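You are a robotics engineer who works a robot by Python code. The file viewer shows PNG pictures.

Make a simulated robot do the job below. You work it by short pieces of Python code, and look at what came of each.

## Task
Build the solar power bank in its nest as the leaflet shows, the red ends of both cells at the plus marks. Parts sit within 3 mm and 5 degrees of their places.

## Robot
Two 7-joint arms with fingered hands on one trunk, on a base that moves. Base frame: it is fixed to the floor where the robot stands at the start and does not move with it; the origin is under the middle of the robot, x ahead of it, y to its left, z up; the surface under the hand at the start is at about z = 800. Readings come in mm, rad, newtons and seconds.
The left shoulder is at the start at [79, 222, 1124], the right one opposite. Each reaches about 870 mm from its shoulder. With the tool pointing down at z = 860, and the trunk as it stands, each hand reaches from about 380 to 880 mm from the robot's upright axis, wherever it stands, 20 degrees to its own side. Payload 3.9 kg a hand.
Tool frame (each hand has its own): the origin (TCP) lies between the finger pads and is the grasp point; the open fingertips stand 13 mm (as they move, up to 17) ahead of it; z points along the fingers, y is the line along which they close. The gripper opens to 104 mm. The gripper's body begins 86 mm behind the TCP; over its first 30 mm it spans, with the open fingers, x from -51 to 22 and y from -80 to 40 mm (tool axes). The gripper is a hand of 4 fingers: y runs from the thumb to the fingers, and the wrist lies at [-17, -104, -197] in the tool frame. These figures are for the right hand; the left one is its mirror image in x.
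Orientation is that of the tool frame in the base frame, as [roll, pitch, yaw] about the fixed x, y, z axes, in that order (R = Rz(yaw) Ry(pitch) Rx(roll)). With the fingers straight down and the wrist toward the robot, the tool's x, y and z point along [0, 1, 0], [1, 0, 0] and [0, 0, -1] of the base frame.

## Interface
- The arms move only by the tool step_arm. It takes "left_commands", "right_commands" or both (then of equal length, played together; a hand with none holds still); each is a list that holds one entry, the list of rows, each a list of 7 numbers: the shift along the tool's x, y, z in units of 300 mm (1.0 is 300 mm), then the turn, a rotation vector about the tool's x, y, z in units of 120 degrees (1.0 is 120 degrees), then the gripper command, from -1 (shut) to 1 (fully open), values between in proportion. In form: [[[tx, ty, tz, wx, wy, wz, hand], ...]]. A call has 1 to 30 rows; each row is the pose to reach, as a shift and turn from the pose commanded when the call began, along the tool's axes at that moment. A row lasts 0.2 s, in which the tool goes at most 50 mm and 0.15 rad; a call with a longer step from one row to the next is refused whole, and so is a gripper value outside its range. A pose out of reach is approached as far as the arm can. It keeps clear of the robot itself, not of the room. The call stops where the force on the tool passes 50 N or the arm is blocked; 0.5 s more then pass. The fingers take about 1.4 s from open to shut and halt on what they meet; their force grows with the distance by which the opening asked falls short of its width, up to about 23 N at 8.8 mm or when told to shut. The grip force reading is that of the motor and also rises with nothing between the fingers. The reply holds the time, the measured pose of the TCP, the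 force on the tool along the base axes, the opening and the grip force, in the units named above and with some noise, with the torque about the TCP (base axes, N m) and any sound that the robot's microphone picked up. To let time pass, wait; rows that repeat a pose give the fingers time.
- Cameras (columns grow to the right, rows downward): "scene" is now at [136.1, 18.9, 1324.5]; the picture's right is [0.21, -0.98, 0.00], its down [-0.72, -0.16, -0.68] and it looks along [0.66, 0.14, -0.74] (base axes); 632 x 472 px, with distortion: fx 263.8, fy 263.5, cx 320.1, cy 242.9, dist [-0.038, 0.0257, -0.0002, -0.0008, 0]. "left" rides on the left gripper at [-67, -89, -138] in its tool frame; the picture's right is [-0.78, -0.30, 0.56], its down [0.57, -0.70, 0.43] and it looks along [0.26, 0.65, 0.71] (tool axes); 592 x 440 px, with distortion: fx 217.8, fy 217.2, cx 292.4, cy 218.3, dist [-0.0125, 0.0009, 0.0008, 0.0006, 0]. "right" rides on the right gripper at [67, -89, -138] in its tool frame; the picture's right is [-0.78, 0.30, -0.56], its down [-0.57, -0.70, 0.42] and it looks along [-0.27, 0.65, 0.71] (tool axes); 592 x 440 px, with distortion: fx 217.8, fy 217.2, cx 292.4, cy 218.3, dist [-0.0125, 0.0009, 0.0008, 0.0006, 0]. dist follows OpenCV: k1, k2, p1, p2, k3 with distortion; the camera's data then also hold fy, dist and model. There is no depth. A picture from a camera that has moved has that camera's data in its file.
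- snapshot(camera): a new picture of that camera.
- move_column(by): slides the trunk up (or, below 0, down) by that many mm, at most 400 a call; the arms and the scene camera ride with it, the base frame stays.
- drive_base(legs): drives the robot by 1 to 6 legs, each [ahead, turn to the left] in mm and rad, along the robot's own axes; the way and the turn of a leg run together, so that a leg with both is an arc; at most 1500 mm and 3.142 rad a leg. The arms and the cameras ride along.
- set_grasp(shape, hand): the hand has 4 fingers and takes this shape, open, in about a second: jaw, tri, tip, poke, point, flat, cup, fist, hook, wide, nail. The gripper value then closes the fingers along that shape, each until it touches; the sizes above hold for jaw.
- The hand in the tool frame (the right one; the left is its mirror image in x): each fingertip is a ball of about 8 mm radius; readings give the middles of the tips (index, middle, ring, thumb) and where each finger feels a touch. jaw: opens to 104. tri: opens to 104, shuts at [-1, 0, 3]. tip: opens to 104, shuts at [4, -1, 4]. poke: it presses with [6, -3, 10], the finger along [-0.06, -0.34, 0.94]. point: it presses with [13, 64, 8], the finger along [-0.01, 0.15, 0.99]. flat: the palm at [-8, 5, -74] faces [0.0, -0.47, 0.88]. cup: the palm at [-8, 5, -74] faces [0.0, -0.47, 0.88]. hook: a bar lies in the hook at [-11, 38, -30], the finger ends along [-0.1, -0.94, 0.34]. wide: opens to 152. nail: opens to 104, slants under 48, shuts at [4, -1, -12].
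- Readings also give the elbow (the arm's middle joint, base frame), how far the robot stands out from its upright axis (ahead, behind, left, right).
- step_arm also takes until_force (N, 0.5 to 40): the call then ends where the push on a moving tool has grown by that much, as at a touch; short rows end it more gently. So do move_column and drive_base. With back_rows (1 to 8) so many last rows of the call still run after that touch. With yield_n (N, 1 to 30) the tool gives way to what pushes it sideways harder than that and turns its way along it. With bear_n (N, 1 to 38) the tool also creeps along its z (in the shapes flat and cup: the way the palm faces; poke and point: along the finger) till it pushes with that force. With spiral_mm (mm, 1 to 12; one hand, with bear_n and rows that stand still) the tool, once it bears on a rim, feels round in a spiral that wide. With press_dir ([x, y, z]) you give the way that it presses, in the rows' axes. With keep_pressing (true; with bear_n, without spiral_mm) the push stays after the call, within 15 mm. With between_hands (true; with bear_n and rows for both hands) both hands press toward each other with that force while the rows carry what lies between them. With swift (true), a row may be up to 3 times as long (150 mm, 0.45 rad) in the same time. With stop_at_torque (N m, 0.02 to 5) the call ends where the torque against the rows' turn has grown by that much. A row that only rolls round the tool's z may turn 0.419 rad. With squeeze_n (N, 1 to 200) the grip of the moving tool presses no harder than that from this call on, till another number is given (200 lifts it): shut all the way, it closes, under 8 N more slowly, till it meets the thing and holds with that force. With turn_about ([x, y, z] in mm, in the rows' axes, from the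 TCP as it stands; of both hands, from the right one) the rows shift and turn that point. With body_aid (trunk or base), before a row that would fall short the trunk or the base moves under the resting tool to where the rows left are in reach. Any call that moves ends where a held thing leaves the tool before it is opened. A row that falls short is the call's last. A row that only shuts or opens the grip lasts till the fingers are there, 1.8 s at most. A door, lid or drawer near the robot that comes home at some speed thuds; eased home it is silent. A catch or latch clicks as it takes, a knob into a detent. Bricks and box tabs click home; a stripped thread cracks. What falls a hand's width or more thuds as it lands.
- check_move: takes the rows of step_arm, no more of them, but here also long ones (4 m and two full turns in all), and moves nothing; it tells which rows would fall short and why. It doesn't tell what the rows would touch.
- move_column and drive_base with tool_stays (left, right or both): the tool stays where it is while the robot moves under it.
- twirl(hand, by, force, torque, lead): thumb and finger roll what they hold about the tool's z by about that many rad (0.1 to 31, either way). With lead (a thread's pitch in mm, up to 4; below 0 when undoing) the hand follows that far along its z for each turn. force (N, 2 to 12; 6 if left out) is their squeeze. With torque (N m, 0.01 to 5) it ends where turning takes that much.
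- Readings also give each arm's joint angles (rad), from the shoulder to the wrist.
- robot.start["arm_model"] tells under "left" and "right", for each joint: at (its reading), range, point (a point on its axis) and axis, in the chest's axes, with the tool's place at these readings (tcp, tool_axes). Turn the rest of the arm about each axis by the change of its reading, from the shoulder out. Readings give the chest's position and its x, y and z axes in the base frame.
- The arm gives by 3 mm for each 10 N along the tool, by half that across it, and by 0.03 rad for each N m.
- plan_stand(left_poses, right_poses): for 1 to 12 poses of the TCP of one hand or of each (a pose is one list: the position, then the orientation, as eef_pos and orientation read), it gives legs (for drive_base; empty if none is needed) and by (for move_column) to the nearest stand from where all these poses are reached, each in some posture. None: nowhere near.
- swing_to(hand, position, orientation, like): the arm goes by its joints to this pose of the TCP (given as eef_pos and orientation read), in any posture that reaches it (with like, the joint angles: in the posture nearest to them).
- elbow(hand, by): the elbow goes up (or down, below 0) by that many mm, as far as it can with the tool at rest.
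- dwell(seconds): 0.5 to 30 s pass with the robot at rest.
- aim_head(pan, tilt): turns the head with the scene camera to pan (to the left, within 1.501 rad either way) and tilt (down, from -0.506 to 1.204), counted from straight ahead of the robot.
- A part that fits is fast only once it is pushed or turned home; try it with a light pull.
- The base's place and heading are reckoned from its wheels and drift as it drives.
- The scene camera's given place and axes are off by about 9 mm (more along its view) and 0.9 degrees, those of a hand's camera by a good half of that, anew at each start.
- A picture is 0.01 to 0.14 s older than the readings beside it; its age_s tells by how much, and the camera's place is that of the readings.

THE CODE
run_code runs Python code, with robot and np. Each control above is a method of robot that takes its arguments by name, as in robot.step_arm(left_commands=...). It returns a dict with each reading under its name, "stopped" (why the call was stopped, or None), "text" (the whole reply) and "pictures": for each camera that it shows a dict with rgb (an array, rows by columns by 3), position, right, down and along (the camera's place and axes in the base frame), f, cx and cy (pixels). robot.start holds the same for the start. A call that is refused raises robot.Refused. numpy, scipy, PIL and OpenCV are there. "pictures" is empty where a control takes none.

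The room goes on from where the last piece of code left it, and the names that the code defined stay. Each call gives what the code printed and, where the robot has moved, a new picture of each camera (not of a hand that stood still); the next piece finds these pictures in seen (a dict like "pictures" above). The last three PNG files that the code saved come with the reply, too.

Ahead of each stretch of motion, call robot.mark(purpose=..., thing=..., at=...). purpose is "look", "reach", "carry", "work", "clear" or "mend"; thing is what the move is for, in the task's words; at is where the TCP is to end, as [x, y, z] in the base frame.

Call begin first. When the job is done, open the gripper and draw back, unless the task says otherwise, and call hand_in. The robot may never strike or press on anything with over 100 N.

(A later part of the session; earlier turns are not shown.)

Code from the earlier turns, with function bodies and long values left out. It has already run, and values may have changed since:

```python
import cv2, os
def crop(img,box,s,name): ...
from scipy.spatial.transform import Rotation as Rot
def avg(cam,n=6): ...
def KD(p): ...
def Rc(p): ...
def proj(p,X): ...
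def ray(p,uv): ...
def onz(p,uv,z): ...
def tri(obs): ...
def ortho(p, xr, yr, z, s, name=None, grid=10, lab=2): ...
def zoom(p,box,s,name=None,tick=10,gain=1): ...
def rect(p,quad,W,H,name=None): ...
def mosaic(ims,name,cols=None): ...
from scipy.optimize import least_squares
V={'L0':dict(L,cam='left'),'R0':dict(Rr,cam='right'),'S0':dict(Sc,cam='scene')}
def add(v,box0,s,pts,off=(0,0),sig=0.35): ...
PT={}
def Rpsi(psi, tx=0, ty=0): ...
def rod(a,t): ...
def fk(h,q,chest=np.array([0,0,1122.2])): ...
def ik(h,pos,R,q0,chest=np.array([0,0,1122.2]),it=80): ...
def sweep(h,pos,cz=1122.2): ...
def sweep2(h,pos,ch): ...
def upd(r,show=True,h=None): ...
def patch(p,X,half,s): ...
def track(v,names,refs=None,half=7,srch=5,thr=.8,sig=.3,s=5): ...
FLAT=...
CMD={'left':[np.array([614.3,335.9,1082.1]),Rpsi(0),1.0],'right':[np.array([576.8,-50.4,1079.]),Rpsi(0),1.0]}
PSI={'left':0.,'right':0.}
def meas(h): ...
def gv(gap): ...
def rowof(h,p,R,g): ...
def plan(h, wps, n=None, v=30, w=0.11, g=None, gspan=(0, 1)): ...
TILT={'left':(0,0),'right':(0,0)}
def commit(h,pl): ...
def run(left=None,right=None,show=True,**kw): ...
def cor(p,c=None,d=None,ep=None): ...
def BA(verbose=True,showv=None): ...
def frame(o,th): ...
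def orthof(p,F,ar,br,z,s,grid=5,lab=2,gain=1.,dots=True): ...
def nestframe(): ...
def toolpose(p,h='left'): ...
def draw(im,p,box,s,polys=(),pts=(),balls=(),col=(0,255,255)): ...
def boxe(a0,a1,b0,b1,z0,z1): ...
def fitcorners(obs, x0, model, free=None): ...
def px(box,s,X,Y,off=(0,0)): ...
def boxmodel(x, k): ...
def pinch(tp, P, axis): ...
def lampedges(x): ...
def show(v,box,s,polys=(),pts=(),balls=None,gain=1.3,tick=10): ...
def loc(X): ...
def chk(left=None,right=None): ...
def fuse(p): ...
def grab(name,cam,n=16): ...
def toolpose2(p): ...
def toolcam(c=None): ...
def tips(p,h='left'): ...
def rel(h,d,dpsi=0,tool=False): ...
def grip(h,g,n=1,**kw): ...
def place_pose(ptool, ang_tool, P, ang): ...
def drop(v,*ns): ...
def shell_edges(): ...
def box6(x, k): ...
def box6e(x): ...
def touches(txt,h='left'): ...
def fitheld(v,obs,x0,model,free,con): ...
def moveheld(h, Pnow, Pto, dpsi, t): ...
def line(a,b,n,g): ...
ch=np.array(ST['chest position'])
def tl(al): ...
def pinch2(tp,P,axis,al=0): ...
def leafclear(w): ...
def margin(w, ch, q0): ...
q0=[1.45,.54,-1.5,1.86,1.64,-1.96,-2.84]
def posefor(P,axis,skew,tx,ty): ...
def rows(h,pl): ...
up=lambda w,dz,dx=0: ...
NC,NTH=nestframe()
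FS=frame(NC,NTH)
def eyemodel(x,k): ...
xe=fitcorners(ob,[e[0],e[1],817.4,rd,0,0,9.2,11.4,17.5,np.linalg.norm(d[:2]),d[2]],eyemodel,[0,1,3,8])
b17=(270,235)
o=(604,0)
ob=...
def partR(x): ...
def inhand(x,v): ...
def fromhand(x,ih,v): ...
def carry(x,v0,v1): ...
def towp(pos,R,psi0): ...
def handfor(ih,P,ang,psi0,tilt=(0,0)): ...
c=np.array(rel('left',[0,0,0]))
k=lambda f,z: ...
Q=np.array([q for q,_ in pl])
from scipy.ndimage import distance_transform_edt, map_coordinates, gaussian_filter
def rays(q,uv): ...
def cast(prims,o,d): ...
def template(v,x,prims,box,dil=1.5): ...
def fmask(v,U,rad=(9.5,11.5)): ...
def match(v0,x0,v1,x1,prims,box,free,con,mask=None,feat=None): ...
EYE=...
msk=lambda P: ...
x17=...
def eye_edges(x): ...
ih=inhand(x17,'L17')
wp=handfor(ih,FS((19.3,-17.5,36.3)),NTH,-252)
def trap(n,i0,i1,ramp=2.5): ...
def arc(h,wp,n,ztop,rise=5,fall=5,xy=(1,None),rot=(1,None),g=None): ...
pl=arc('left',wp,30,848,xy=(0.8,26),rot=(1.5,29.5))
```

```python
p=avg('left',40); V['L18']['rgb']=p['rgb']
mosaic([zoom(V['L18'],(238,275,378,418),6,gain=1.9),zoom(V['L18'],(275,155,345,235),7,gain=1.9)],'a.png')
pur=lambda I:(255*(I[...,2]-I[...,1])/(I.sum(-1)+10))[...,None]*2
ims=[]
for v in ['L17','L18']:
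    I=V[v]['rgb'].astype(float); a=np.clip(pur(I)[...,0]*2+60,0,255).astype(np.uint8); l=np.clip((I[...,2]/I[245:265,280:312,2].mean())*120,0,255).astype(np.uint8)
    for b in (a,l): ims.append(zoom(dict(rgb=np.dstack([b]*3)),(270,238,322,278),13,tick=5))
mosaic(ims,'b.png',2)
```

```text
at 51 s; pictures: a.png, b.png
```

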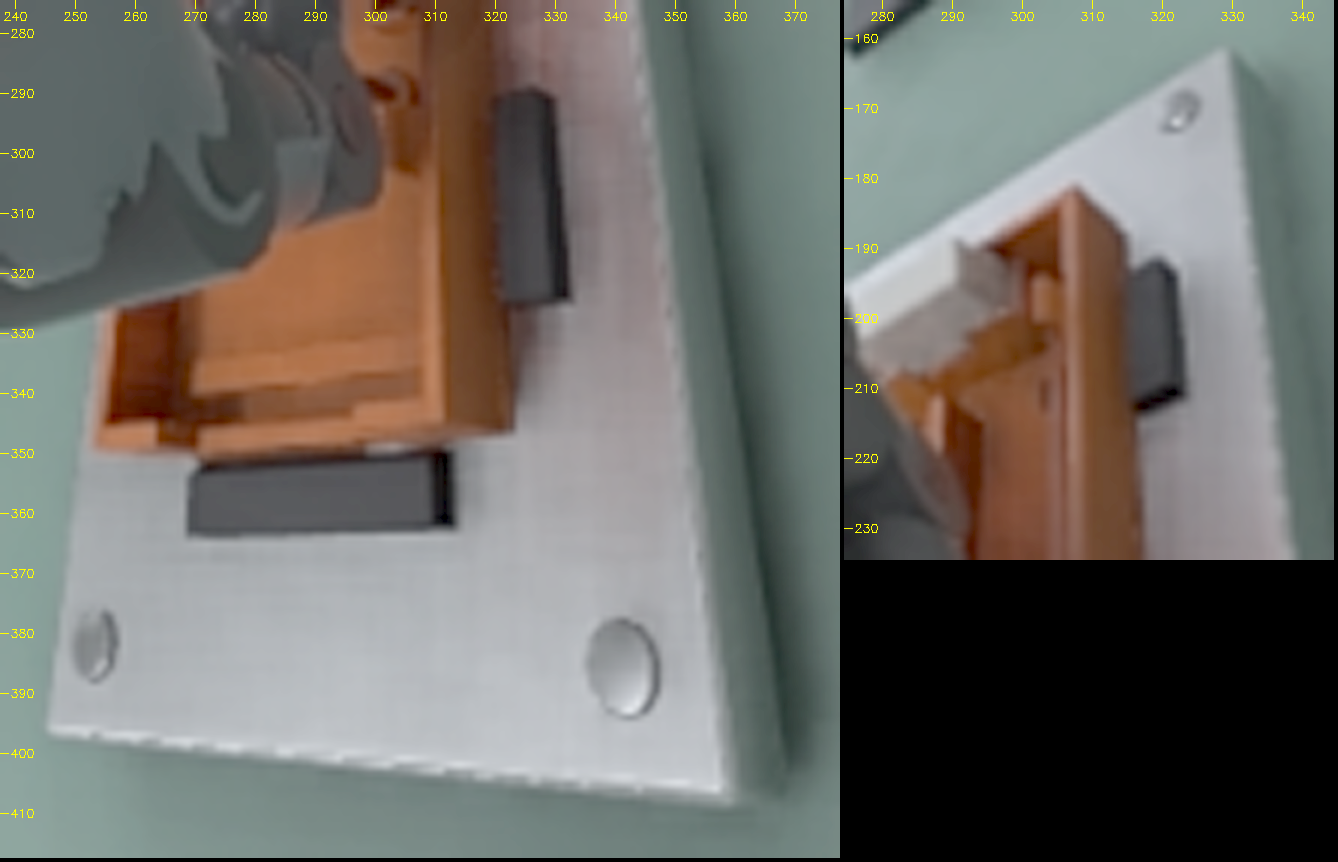

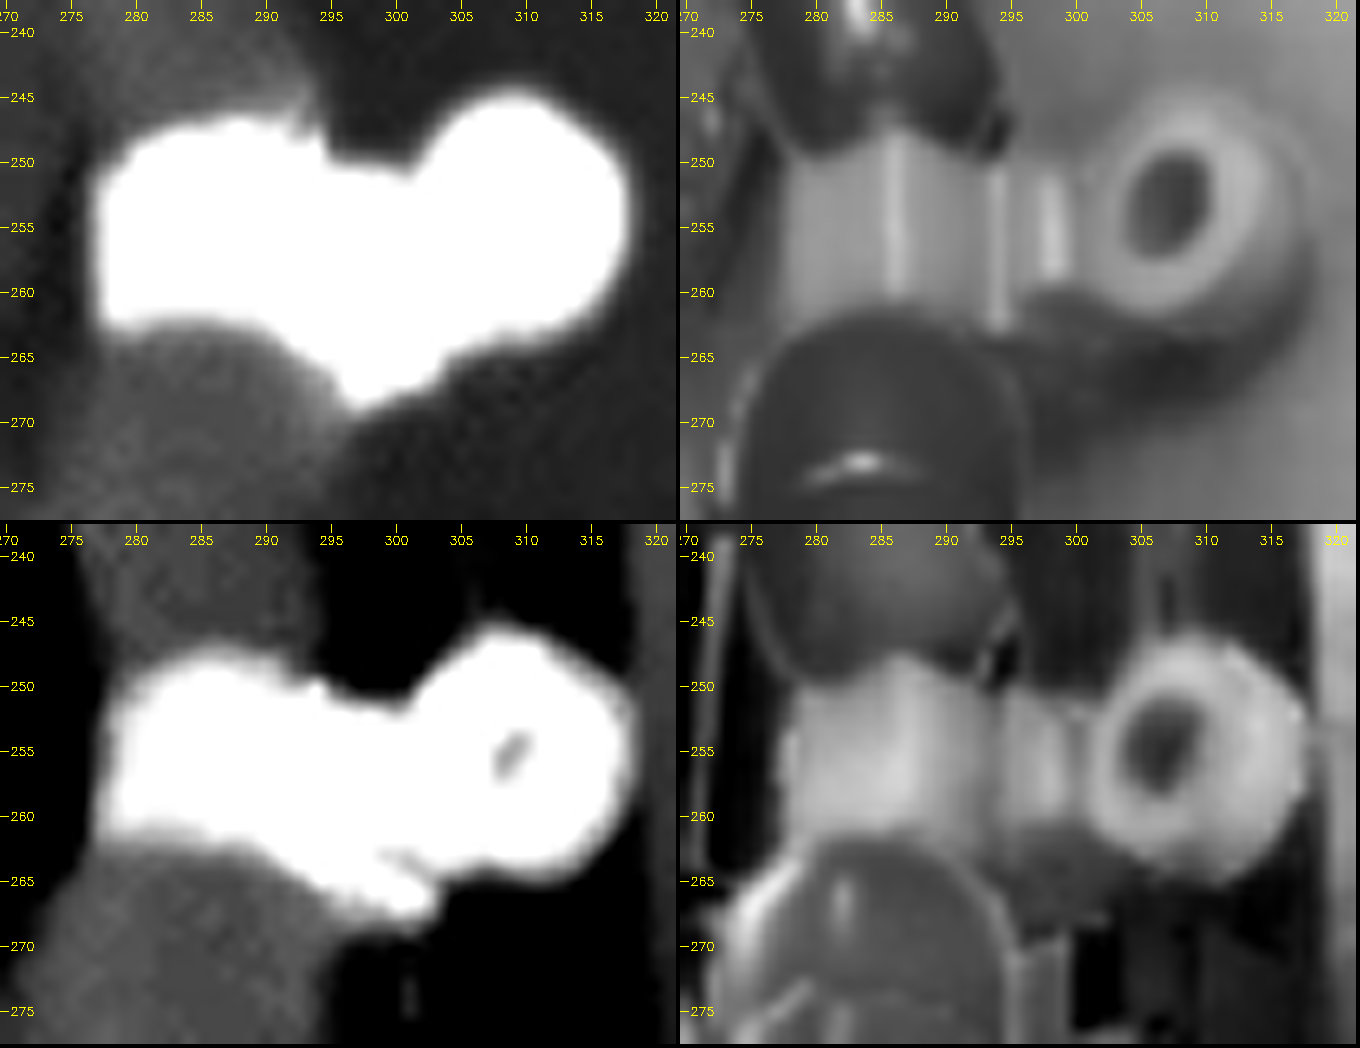

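```python
add('L18',(238,275),6,dict(pFR=(735,805),pNR=(46,735),sFR=(623,668),sNR=(95,645),shFR=(444,437),shNR=(94,449)))
add('L18',(275,155),7,dict(pFL=(1228,46),sFL=(1180,111),shFL=(1077,185),ls4=(959,238)),off=(844,0))
nm=BA(showv=['L12','L16','L18']); NC,NTH=nestframe(); FS=frame(NC,NTH); print(NC,NTH)
for n in ['shFL','shNL','shNR','shFR']: print(n,np.round(loc(PT[n]),1))
ih=inhand(x17,'L17'); ih=(ih[0]+[0,-0.1,0.1],ih[1]@Rot.from_rotvec(np.radians([-2.4,0,-2.4])).as_matrix())
x18=fromhand(x17,ih,'L18'); bot=lambda x:x[:3]+partR(x)@[1,0,-17.5]
print(np.round(loc(x18[:3]),2),np.round(loc(bot(x18)),2),x18[3]-NTH,x18[4:6]); t,R=toolpose2(V['L18']); print(t-CMD['left'][0])
mosaic([show('L18',(270,238,322,285),20,eye_edges(x18)+shell_edges(),gain=2,tick=5,balls=[])],'a.png')
```

```text
left [ 0.4  -1.01 -6.22] [ 0.03  0.4  -0.67] sd [0.4  0.37 0.52] [0.07 0.06 0.06]
right [-0.44  2.67  1.43] [ 0.11 -0.16 -0.5 ] sd [0.93 0.8  0.94] [0.1  0.14 0.08]
scene [ 3.32 -5.    4.82] [-0.56  0.76 -0.14] sd [1.52 1.64 1.03] [0.15 0.14 0.09]
L12 rms 0.16 d [-0.5  0.1 -0.2] [-0.02  0.03  0.05] {}
L16 rms 0.09 d [-0.1 -0.2 -0. ] [-0.01  0.   -0.01] {}
L18 rms 0.34 d [ 0.1  0.2 -0.4] [-0.01 -0.    0.06] {}
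[540.86759142  56.71858728 810.85957582] -2.588916452352587
shFL [29.2 74.7 14.3]
shNL [-28.3  74.9  14.8]
shNR [-28.5 -74.4  14.9]
shFR [ 29.  -75.3  14.1]
[ 19.19 -16.11  35.31] [ 20.11 -16.88  17.83] -2.334843303724225 [-2.39191763  0.15822119]
[-0.12617038  1.49829896 -0.8121295 ]
at 51 s; pictures: a.png
```

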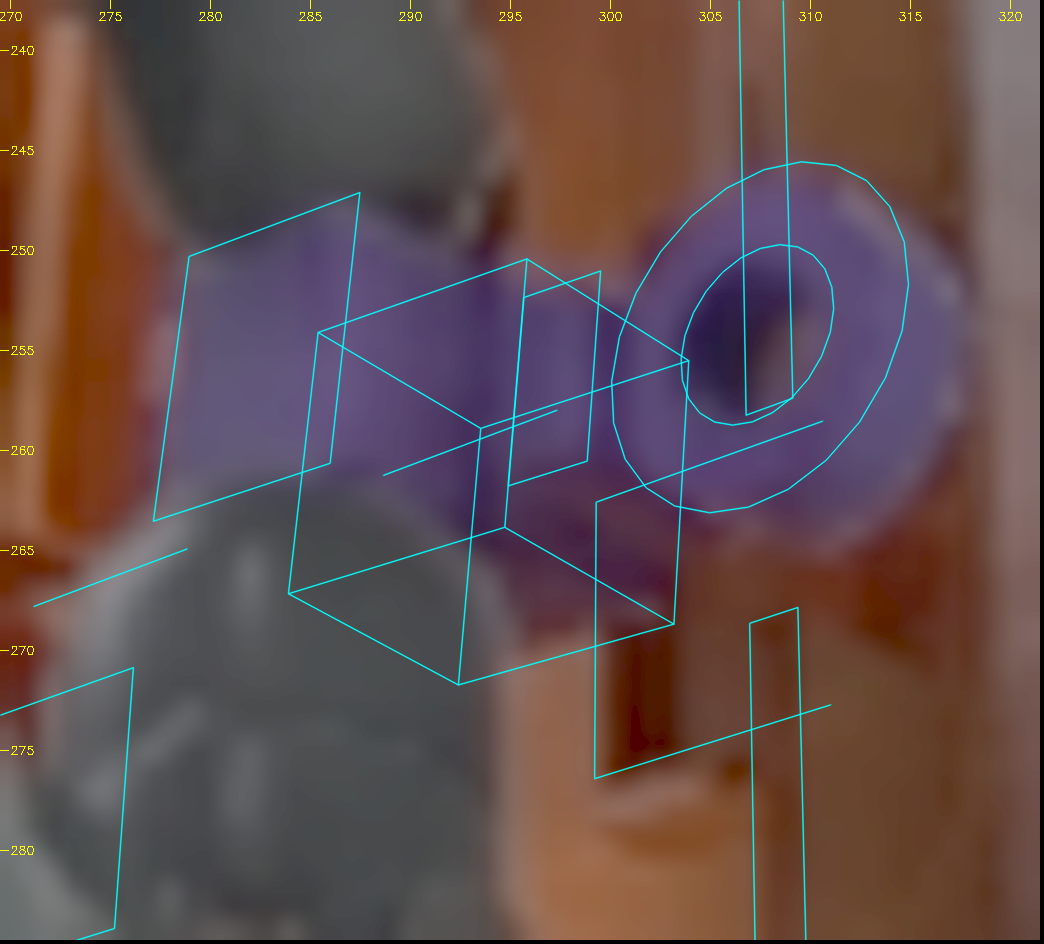

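```python
def target(ih,v,pp,P,ang,tilt=(0,0),h='left'):
    # command that brings the part's point pp to P, allowing for the present offset between command and true pose
    t,R=toolpose2(V[v]); Rn=partR([0,0,0,ang,*tilt])@ih[1].T
    tn=np.asarray(P)-Rn@(ih[0]+ih[1]@np.asarray(pp,float))
    return towp(CMD[h][0]+tn-t,Rn@R.T@CMD[h][1],PSI[h])
g=CMD['left'][2]
W_=[target(ih,'L18',[1,0,-17.5],FS(P),NTH-.5,(-.7,0)) for P in [(20.0,-17.6,17.3),(20.0,-17.6,16.3),(20.0,-17.6,15),(20.0,-17.6,13.2),(20.2,-17.6,11.5),(20.5,-17.6,10.3),(20.5,-17.6,9),(20.5,-17.6,7.7),(20.5,-17.6,6.4),(20.5,-17.6,5.3)]]
print(W_[0]); pl=[(a,g) for a in W_]
if chk(pl):
    r=run(pl,until_force=1.6)
    p=grab('L19','left',32); track('L19',FLAT[:8]+['shFL','shFR','shNR'],refs=['L18'],srch=3)
    nm=BA(False); NC,NTH=nestframe(); FS=frame(NC,NTH)
    x19=fromhand(x17,ih,'L19'); print(np.round(loc(x19[:3]),2),np.round(loc(bot(x19)),2),x19[3]-NTH,x19[4:6])
    mosaic([show('L19',(270,238,322,285),13,eye_edges(x19)+shell_edges(),gain=2,tick=5,balls=[]),show('L19',(270,238,322,285),13,gain=2.3,tick=5,balls=[])],'a.png')
```

```text
[ 551.71450344   40.29681202  831.82340381 -252.65388209   -9.45112244    5.44955394]
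['every row is in reach']
left t 52.9 pos [552.4, 41.7, 824.9] psi 106.8 z [-0.14   0.128 -0.982] F [0.2, -0.1, 0.8] T [-0.05, -0.01, -0.02] gap 6.3 gf 7.2 stop stopped in row 8 (left hand): the force on the tool changed by as much as was asked; the commanded pose now lies on the row's line, as far along as the tool got
   | left_touch: [[-3.4, 3.3, -8.8], -, -, [-2.3, -10.0, -9.5]] | left joints allow a turn about the tool's z of: [0.0, -3.665] | stopped in row 8 (left hand): the force on the tool changed by as much as was asked; the commanded pose now lies on the row's line, as far along as the tool got
   meas-cmd left [0. 0. 0.] [-0.02  0.07 -0.06] tips [-7.5, 9.0, -11.6] [1.0, -14.7, -13.3] q [1.679, 0.391, -1.742, 1.63, 1.95, -1.878, -2.948]
L19 pFL 0.99 (0.6 -0.6); pFR 1.00 (1.0 -0.5); pNR 0.99 (0.9 -0.4); sFL 0.93 (0.9 -1.0); sFR 0.97 (0.6 -1.0); sNR 0.98 (0.5 -0.5); shFL 1.00 (1.2 -0.4); shFR 0.99 (1.2 -0.9); shNR 0.98 (2.6 -0.5)
[ 19.52 -17.95  28.77] [ 20.55 -18.2   11.28] -0.5493304231965199 [-0.77267712 -0.11373483]
at 53 s; pictures: scene, left, a.png
```

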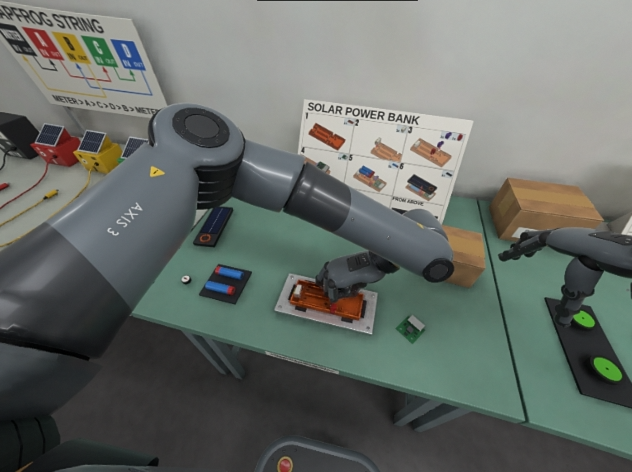

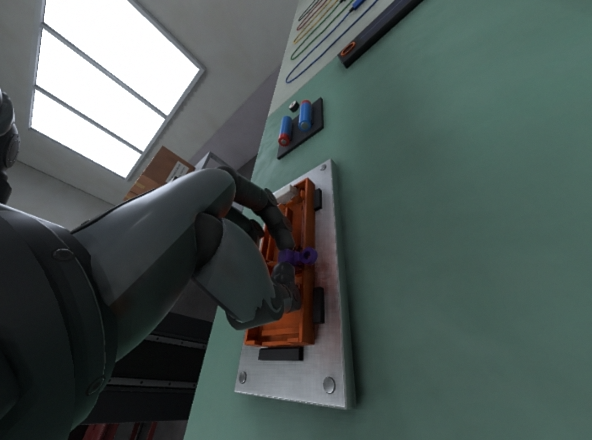

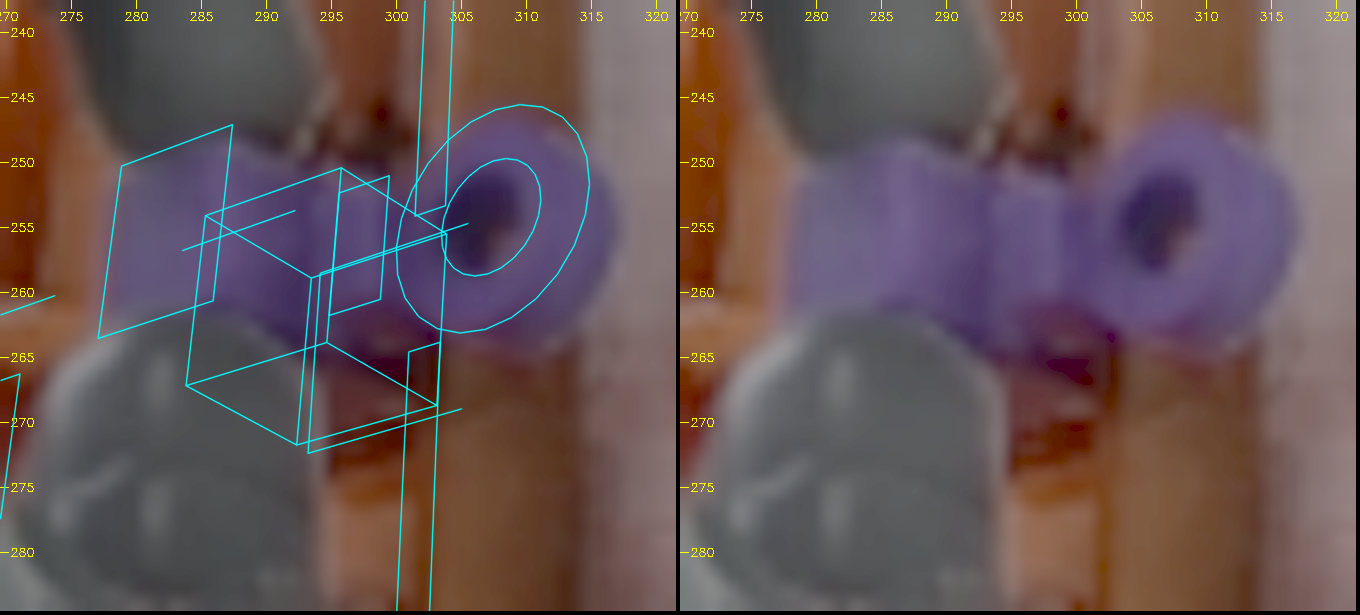

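```python
grab('R5','right',24); grab('S5','scene',8)
t,R=toolpose2(V['L16']); q=cor(V['R4'])
for nme,uv in [('IP centre',(211,98)),('knuckle low',(211.5,103)),('knuckle back',(207.3,97.5)),('tip end',(224.5,110))]:
    d=R.T@ray(q,uv); o_=R.T@(q['position']-t)
    print(nme,[np.round(o_+d*(x_-o_[0])/d[0],0).tolist() for x_ in (-10,0,8)])
T=tips(V['L19'])
bR=(30,50,130,150); bS=(305,262,365,320)
mosaic([draw(zoom(V['R5'],bR,10,gain=1.8),V['R5'],bR,10,balls=[(T[3],8)])],'a.png')
mosaic([draw(zoom(V['S5'],bS,14,gain=1.8),V['S5'],bS,14,balls=[(x,8) for x in T[[0,3]]])],'b.png')
```

```text
IP centre [[-10.0, -41.0, -25.0], [0.0, -43.0, -16.0], [8.0, -44.0, -9.0]]
knuckle low [[-10.0, -39.0, -14.0], [0.0, -41.0, -5.0], [8.0, -42.0, 3.0]]
knuckle back [[-10.0, -47.0, -22.0], [0.0, -49.0, -13.0], [8.0, -51.0, -6.0]]
tip end [[-10.0, -14.0, -11.0], [0.0, -15.0, -2.0], [8.0, -16.0, 5.0]]
at 53 s; pictures: a.png, b.png
```

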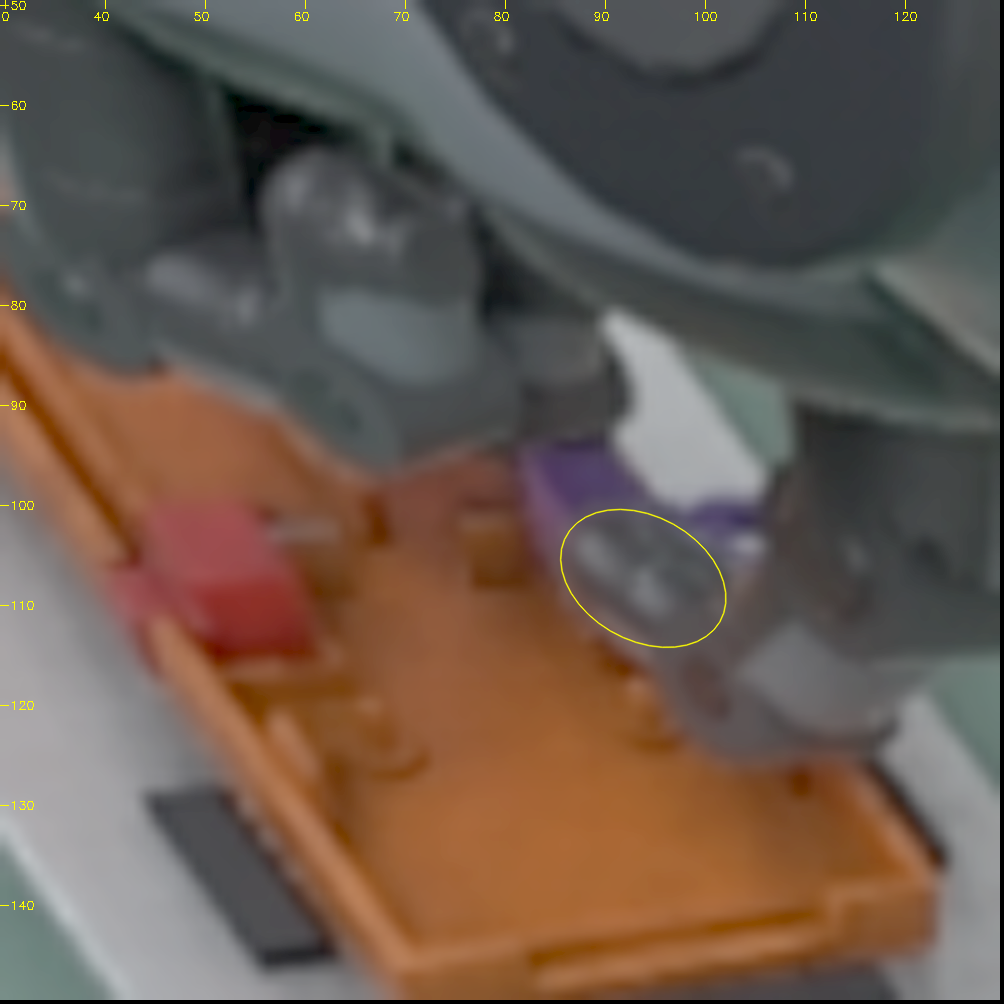

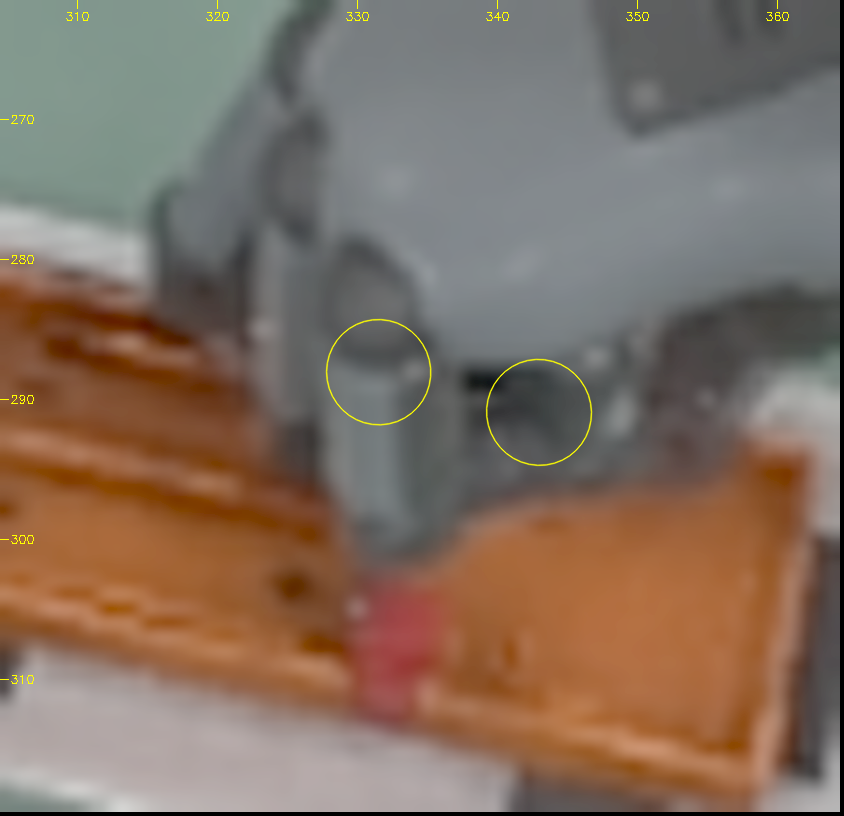

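```python
t,R=toolpose2(V['L19']); CMD['left'][0]=t.copy()
W_=[target(ih,'L19',[1,0,-17.5],FS(P),NTH-.3,(ro,0)) for P,ro in [((20.55,-17.9,11.3),-3),((20.6,-17.8,10.8),-5),((20.6,-17.8,10),-5),((20.6,-17.8,9),-5.5),((20.6,-17.8,8),-6),((20.6,-17.8,7),-6),((20.6,-17.8,6),-6)]]
pl=[(a,g) for a in W_]; print(W_[-1])
if chk(pl):
    r=run(pl,until_force=1.8)
    p=grab('L20','left',32); track('L20',FLAT[:8]+['shFL','shFR'],refs=['L18','L19'],srch=3); drop('L19','shNR')
    nm=BA(False); NC,NTH=nestframe(); FS=frame(NC,NTH)
    x20=fromhand(x17,ih,'L20'); print(np.round(loc(x20[:3]),2),np.round(loc(bot(x20)),2),x20[3]-NTH,x20[4:6])
    mosaic([show('L20',(270,238,322,285),13,eye_edges(x20)+shell_edges(),gain=2,tick=5,balls=[]),show('L20',(270,238,322,285),13,gain=2.3,tick=5,balls=[])],'a.png')
```

```text
[ 552.28457832   41.74195521  819.14894692 -252.80141719   -4.57212646    7.38267247]
['every row is in reach']
left t 54.0 pos [552.8, 41.5, 824.0] psi 106.8 z [-0.144  0.066 -0.987] F [-0.7, -0.3, -0.3] T [0.03, 0.01, 0.0] gap 6.2 gf 7.6 stop stopped in row 3 (left hand): the force on the tool changed by as much as was asked; the commanded pose now lies on the row's line, as far along as the tool got
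   | left_touch: [[-3.7, 2.9, -9.5], -, -, [-3.3, -9.0, -9.4]] | left joints allow a turn about the tool's z of: [0.0, -3.665] | stopped in row 3 (left hand): the force on the tool changed by as much as was asked; the commanded pose now lies on the row's line, as far along as the tool got
   meas-cmd left [0. 0. 0.] [ 1.61 -0.13 -0.17] tips [-7.5, 9.0, -11.6] [-0.6, -13.7, -12.9] q [1.67, 0.44, -1.724, 1.672, 1.936, -1.838, -2.967]
L20 pFL 0.99 (0.3 0.4); pFR 1.00 (0.4 0.1); pNR 0.99 (0.4 0.1); sFL 0.98 (0.3 0.1); sFR 0.97 (0.2 -0.3); sNR 0.98 (0.3 0.1); shFL 1.00 (0.6 0.8); shFR 0.99 (0.3 0.4)
[ 20.29 -16.93  28.73] [ 21.32 -18.24  11.28] -0.5257728224360938 [-4.27582548 -0.12606583]
at 54 s; pictures: scene, left, a.png
```

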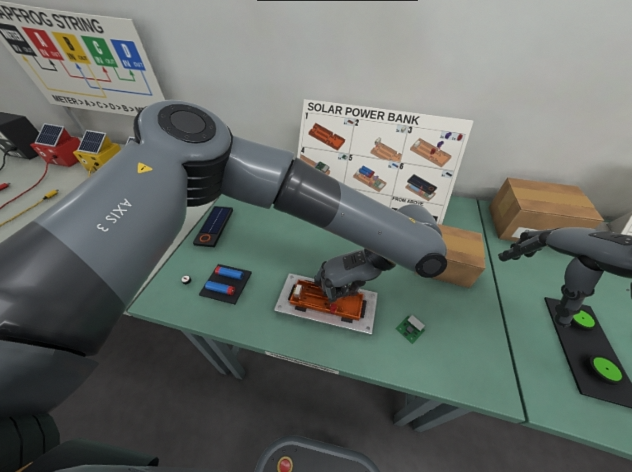

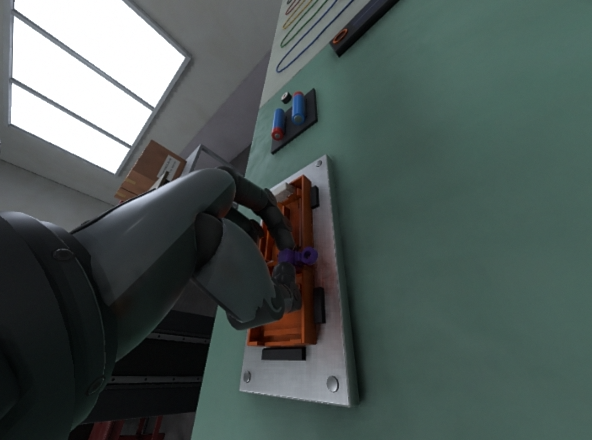

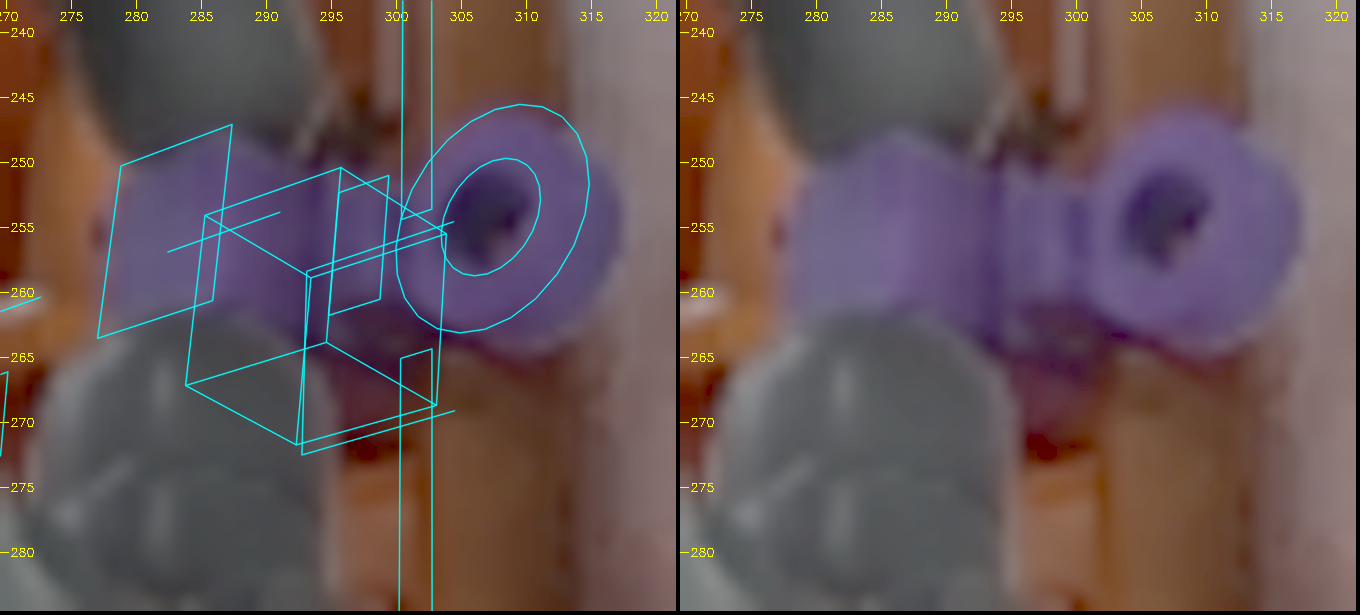

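```python
def resync(h,v=None):
    t,R=toolpose2(V[v]) if v else meas(h)
    w=towp(t,R,PSI[h]); CMD[h][0]=w[:3].copy(); PSI[h]=w[3]; TILT[h]=tuple(w[4:]); CMD[h][1]=Rpsi(*w[3:])
resync('left','L20')
W_=[target(ih,'L20',[1,0,-17.5],FS(P),NTH-.3,(ro,0)) for P,ro in [((21,-17.9,10.6),-4.5),((21,-17.9,9.6),-5),((21,-17.9,8.6),-5.5),((21,-17.9,7.6),-6),((21,-17.9,6.6),-6),((21,-17.9,5.6),-6)]]
pl=[(a,g) for a in W_]
r=run(pl,until_force=2.2)
p=grab('L21','left',32); track('L21',FLAT[:8]+['shFL','shFR'],refs=['L18','L20'],srch=3)
nm=BA(False); NC,NTH=nestframe(); FS=frame(NC,NTH)
x21=fromhand(x17,ih,'L21'); print(np.round(loc(x21[:3]),2),np.round(loc(bot(x21)),2),x21[3]-NTH,x21[4:6])
mosaic([show('L21',(270,238,322,285),13,eye_edges(x21)+shell_edges(),gain=2,tick=5,balls=[]),show('L21',(270,238,322,285),13,gain=2.3,tick=5,balls=[])],'a.png')
```

```text
left t 55.4 pos [551.8, 42.0, 823.6] psi 106.9 z [-0.154  0.032 -0.988] F [0.1, -2.0, -0.2] T [-0.01, 0.01, -0.06] gap 6.3 gf 6.8 stop stopped in row 5 (left hand): the force on the tool changed by as much as was asked; the commanded pose now lies on the row's line, as far along as the tool got
   | left_touch: [[-4.3, 2.5, -9.0], -, -, [-3.1, -9.2, -9.3]] | left joints allow a turn about the tool's z of: [0.0, -3.665] | stopped in row 5 (left hand): the force on the tool changed by as much as was asked; the commanded pose now lies on the row's line, as far along as the tool got
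   meas-cmd left [0. 0. 0.] [-0.3   0.35  0.  ] tips [-7.5, 9.0, -11.6] [0.7, -15.1, -13.1] q [1.66, 0.466, -1.714, 1.691, 1.93, -1.817, -2.978]
L21 pFL 1.00 (-0.5 -0.0); pFR 1.00 (-0.5 -0.2); pNR 0.99 (-0.7 -0.2); sFL 0.98 (-0.4 -0.4); sFR 0.98 (-0.6 -0.5); sNR 0.98 (-1.1 -0.1); shFL 1.00 (-0.2 0.6); shFR 0.99 (-0.6 0.3)
[ 19.67 -15.88  27.22] [ 20.58 -17.81   9.82] -0.2944085662500493 [-6.30183455  0.2709582 ]
at 55 s; pictures: scene, a.png
```

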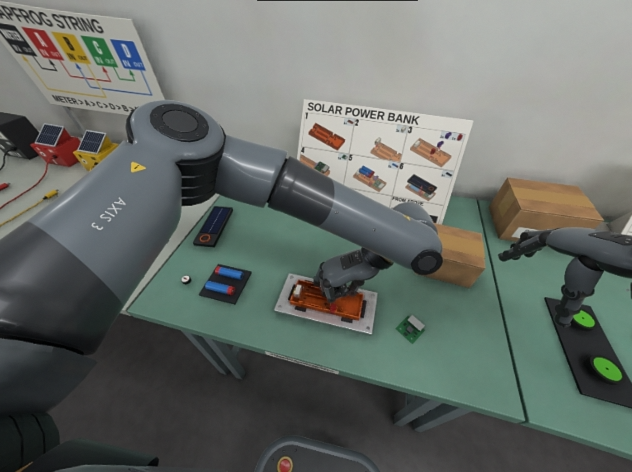

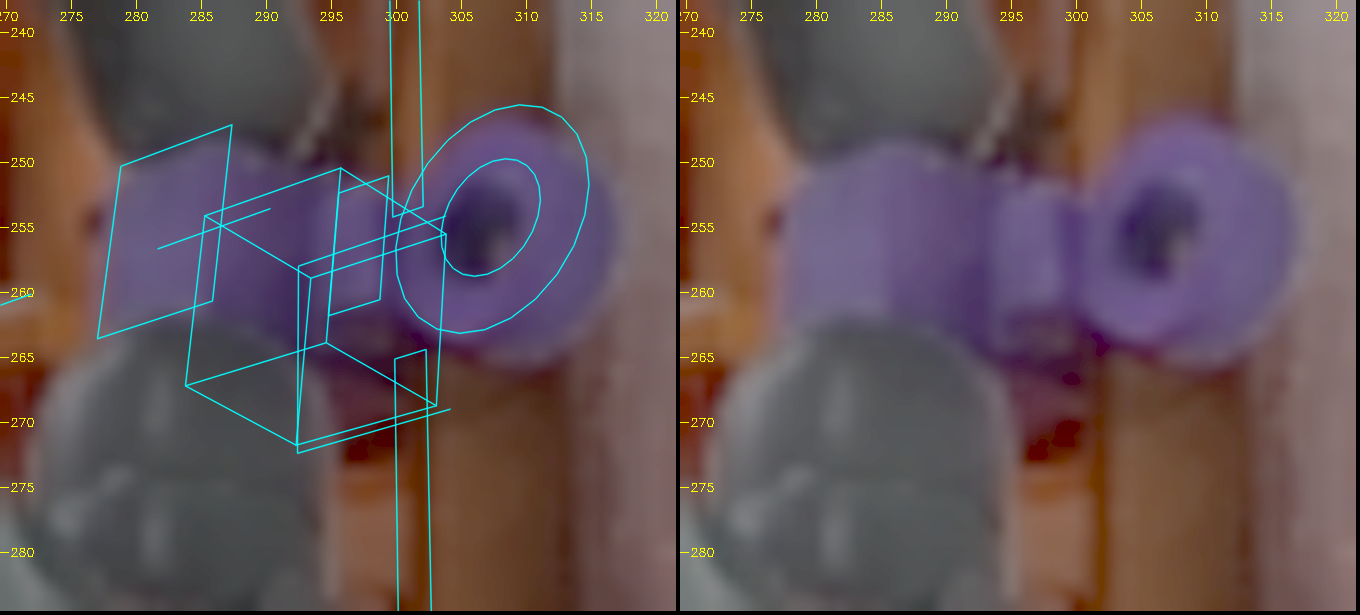

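```python
resync('left','L21')
W_=[target(ih,'L21',[1,0,-17.5],FS(P),NTH-.3,(ro,0)) for P,ro in [((20.8,-18.7,9.6),-6),((20.8,-18.8,8.8),-6),((20.8,-18.8,7.9),-6),((20.8,-18.8,7),-6),((20.8,-18.8,6.2),-6)]]
pl=[(a,g) for a in W_]
r=run(pl,until_force=3.2)
p=grab('L22','left',32); track('L22',FLAT[:8]+['shFL','shFR'],refs=['L21','L20'],srch=3)
nm=BA(False); NC,NTH=nestframe(); FS=frame(NC,NTH)
x22=fromhand(x17,ih,'L22'); print(np.round(loc(x22[:3]),2),np.round(loc(bot(x22)),2),x22[3]-NTH,x22[4:6])
mosaic([show('L22',(270,238,322,285),13,eye_edges(x22)+shell_edges(),gain=2,tick=5,balls=[]),show('L22',(270,238,322,285),13,gain=2.3,tick=5,balls=[])],'a.png')
```

```text
left t 56.9 pos [552.1, 41.5, 823.3] psi 106.9 z [-0.151  0.032 -0.988] F [-0.4, -0.6, 1.0] T [0.02, 0.0, -0.05] gap 6.6 gf 7.2 stop stopped in row 5 (left hand): the force on the tool changed by as much as was asked; the commanded pose now lies on the row's line, as far along as the tool got
   | left_touch: [[-4.4, 3.1, -8.1], -, -, [-2.8, -11.6, -10.1]] | left joints allow a turn about the tool's z of: [0.0, -3.665] | stopped in row 5 (left hand): the force on the tool changed by as much as was asked; the commanded pose now lies on the row's line, as far along as the tool got
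   meas-cmd left [0. 0. 0.] [-0.3   0.16  0.01] tips [-7.5, 9.0, -11.6] [0.0, -16.0, -12.8] q [1.658, 0.464, -1.712, 1.686, 1.929, -1.819, -2.978]
L22 pFL 1.00 (-0.2 0.0); pFR 1.00 (-0.3 -0.2); pNR 0.99 (-0.5 -0.2); sFL 0.98 (-0.2 -0.4); sFR 0.99 (-0.5 -0.4); sNR 0.98 (-0.7 -0.1); shFL 1.00 (-0.0 0.5); shFR 0.99 (-0.5 0.2)
[ 19.91 -16.36  26.92] [ 20.85 -18.29   9.53] -0.26706691925125003 [-6.31357998  0.16825418]
at 57 s; pictures: scene, a.png
```

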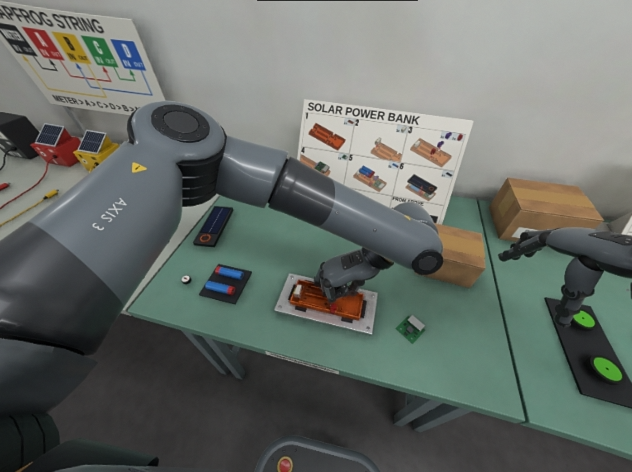

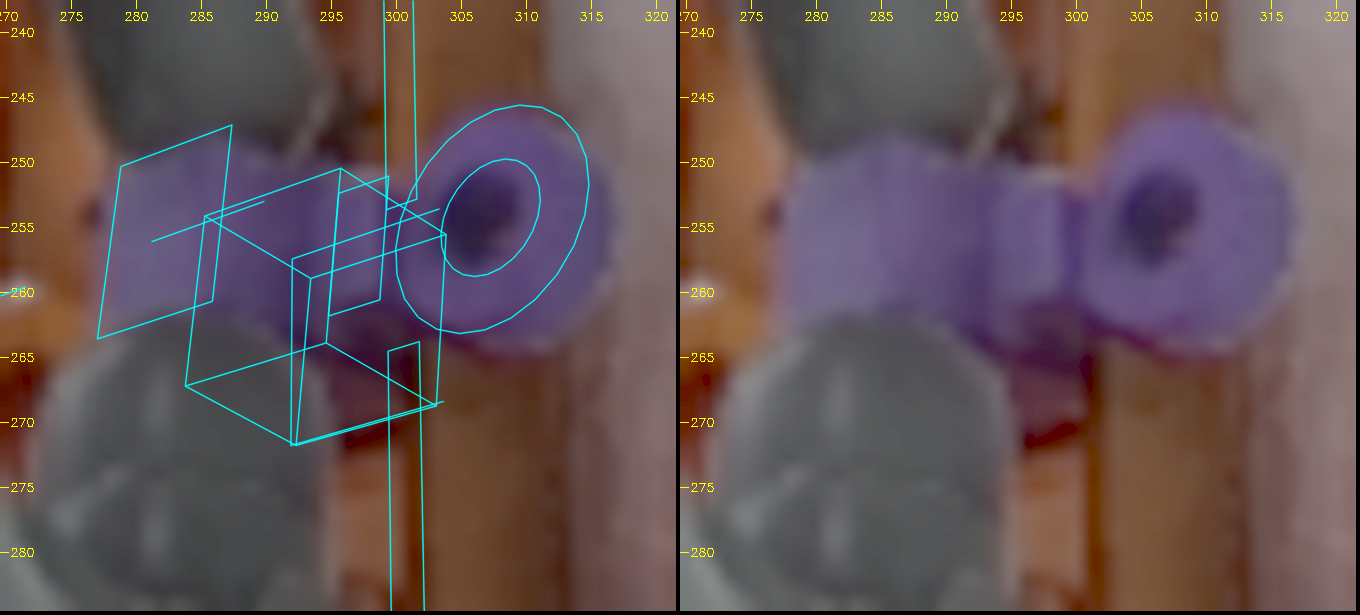

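```python
resync('left','L22')
robot.mark(purpose='clear',thing='purple eyelet',at=list(CMD['left'][0]+[0,0,17]))
g=gv(20); c=np.array(rel('left',[0,0,0]))
upr=lambda dz:(c+[0,0,dz,0,0,0],g)
r=run([upr(0),upr(.3),upr(.8),upr(4),upr(10),upr(15),upr(17)])
p=grab('L23','left',32); track('L23',FLAT[:8]+['shFL','shFR'],refs=['L21','L20'],srch=3)
nm=BA(False); NC,NTH=nestframe(); FS=frame(NC,NTH)
xs=np.array(list(FS((19.6,-17.5,21.3)))+[NTH,0,0])
mosaic([show('L23',(280,240,335,290),12,eye_edges(xs),gain=2,tick=5,balls=[]),show('L23',(280,240,335,290),12,gain=2.3,tick=5,balls=[])],'a.png')
grab('R6','right',16); mosaic([draw(zoom(V['R6'],bR,10,gain=1.5),V['R6'],bR,10,polys=eye_edges(xs)[:1])],'b.png')
```

```text
left t 59.4 pos [552.5, 42.2, 839.6] psi 107.0 z [-0.143  0.035 -0.989] F [0.7, 0.4, 0.3] T [0.01, 0.02, -0.02] gap 21.7 gf 0.1 stop None
   | left joints allow a turn about the tool's z of: [0.0, -3.84]
   meas-cmd left [-0.1  1.  -0.1] [ 0.2  -0.44 -0.02] tips [-8.6, 17.8, -11.3] [-0.3, -18.5, -12.5] q [1.679, 0.487, -1.689, 1.714, 1.946, -1.84, -2.965]
L23 pFL 1.00 (0.1 1.4); pFR 1.00 (-0.1 1.1); pNR 0.99 (0.1 1.1); sFL 0.99 (-0.1 1.3); sFR 0.97 (-0.3 0.8); sNR 0.98 (-0.2 1.0); shFL 1.00 (-0.0 1.1); shFR 0.97 (-1.2 1.0)
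at 59 s; pictures: scene, left, a.png, b.png
```

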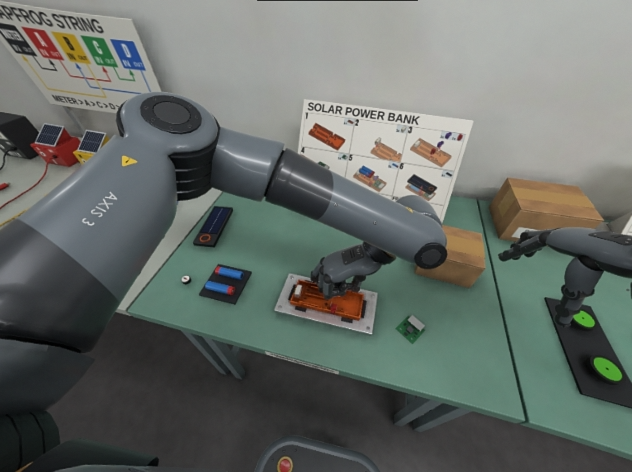

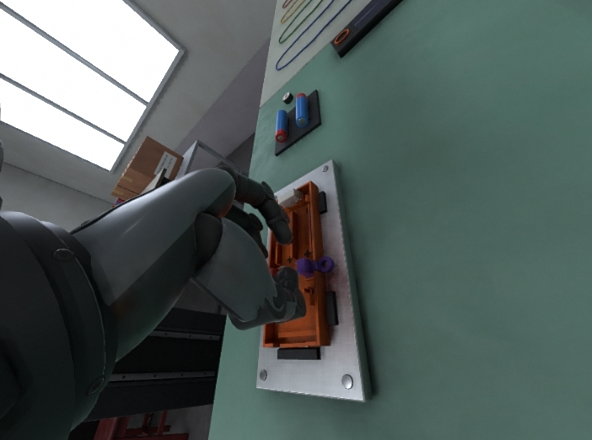

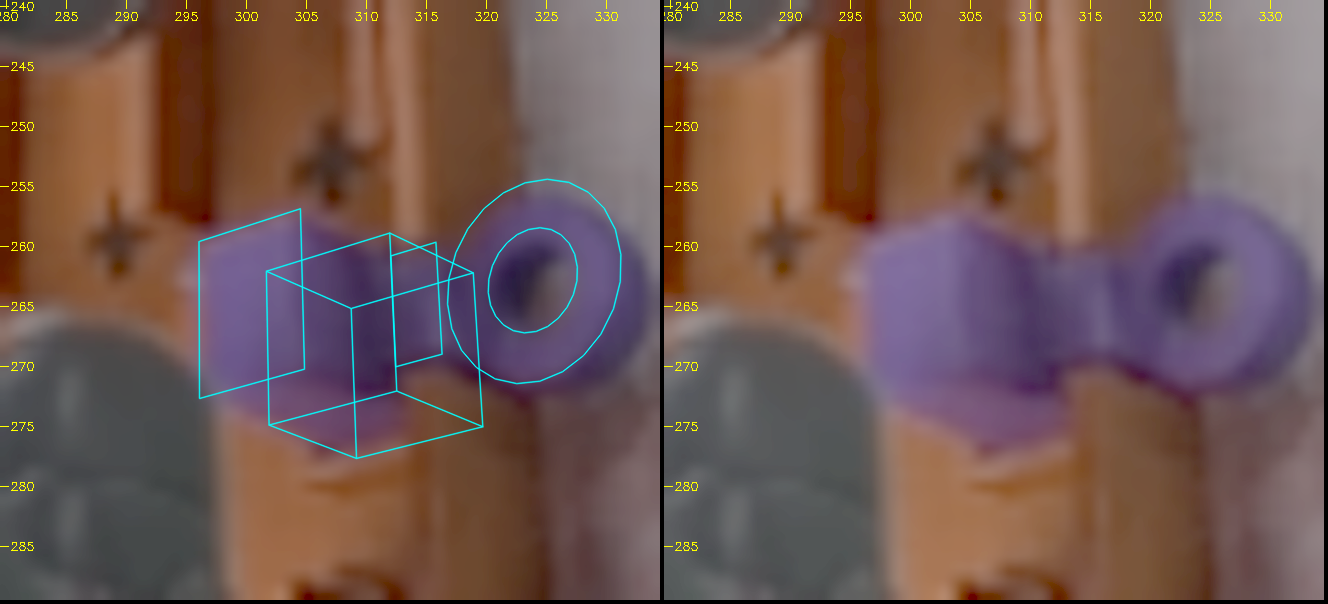

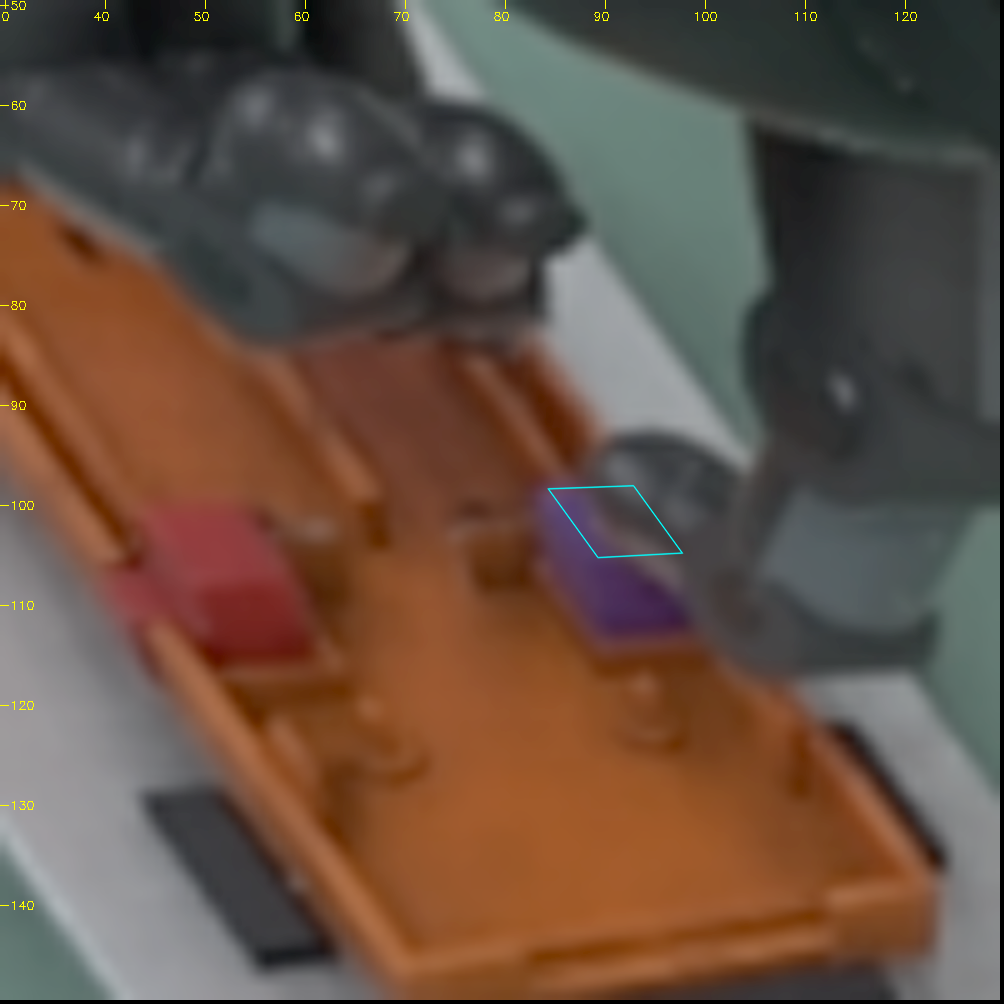

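```python
U=np.array([PT[k] for k in ['u1','u2','u3','u4']]); uc=U.mean(0)
d=U[0]+U[1]-U[2]-U[3]; tha=np.degrees(np.arctan2(d[1],d[0])); print(uc,tha)
TP32=[[-9.3,21,-12],[-1.0,-23.5,-12.8]]
wb=np.append(pinch(TP32,(uc[0],uc[1],808.4),tha-180),[0,0]); print(wb)
w=up(wb,22)
pl=arc('left',w,22,850,rise=4,fall=7,xy=(2,21),rot=(0.5,20))
pl=[(q,gv(20) if i<5 else gv(41)) for i,(q,_) in enumerate(pl)]
if chk(pl+[(wb,gv(41))]):
    robot.mark(purpose='reach',thing='board',at=list(wb[:3]))
    r=run(pl)
    p=grab('L24','left'); track('L24',FLAT[:12],srch=4)
    mosaic([show('L24',(265,205,365,300),11,pts=[PT[k] for k in ['u1','u2','u3','u4','h1','h2','b1','b2']],gain=1.5,tick=5)],'a.png')
```

```text
[ 532.2040553  -135.37347155  807.17177241] 54.19701654025259
[ 536.3294994  -138.69998789  796.         -115.23775488    0.            0.        ]
max step mm 13 deg 8.1
['every row is in reach']
left t 64.2 pos [535.7, -138.7, 818.7] psi -115.2 z [ 0.003  0.    -1.   ] F [-0.3, -1.2, 0.1] T [-0.02, 0.01, 0.02] gap 41.1 gf 0.1 stop None
   | left joints allow a turn about the tool's z of: [1.222, -0.698]
   meas-cmd left [-0.6 -0.   0.7] [ 0.01 -0.19  0.09] tips [-10.3, 27.9, -11.2] [-1.0, -28.1, -13.1] q [1.758, 0.492, -1.772, 1.7, 2.353, -0.599, -0.955]
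L24 pNR 0.99 (-0.1 -0.3); sNR 0.81 (0.9 0.1)
at 64 s; pictures: scene, left, a.png
```

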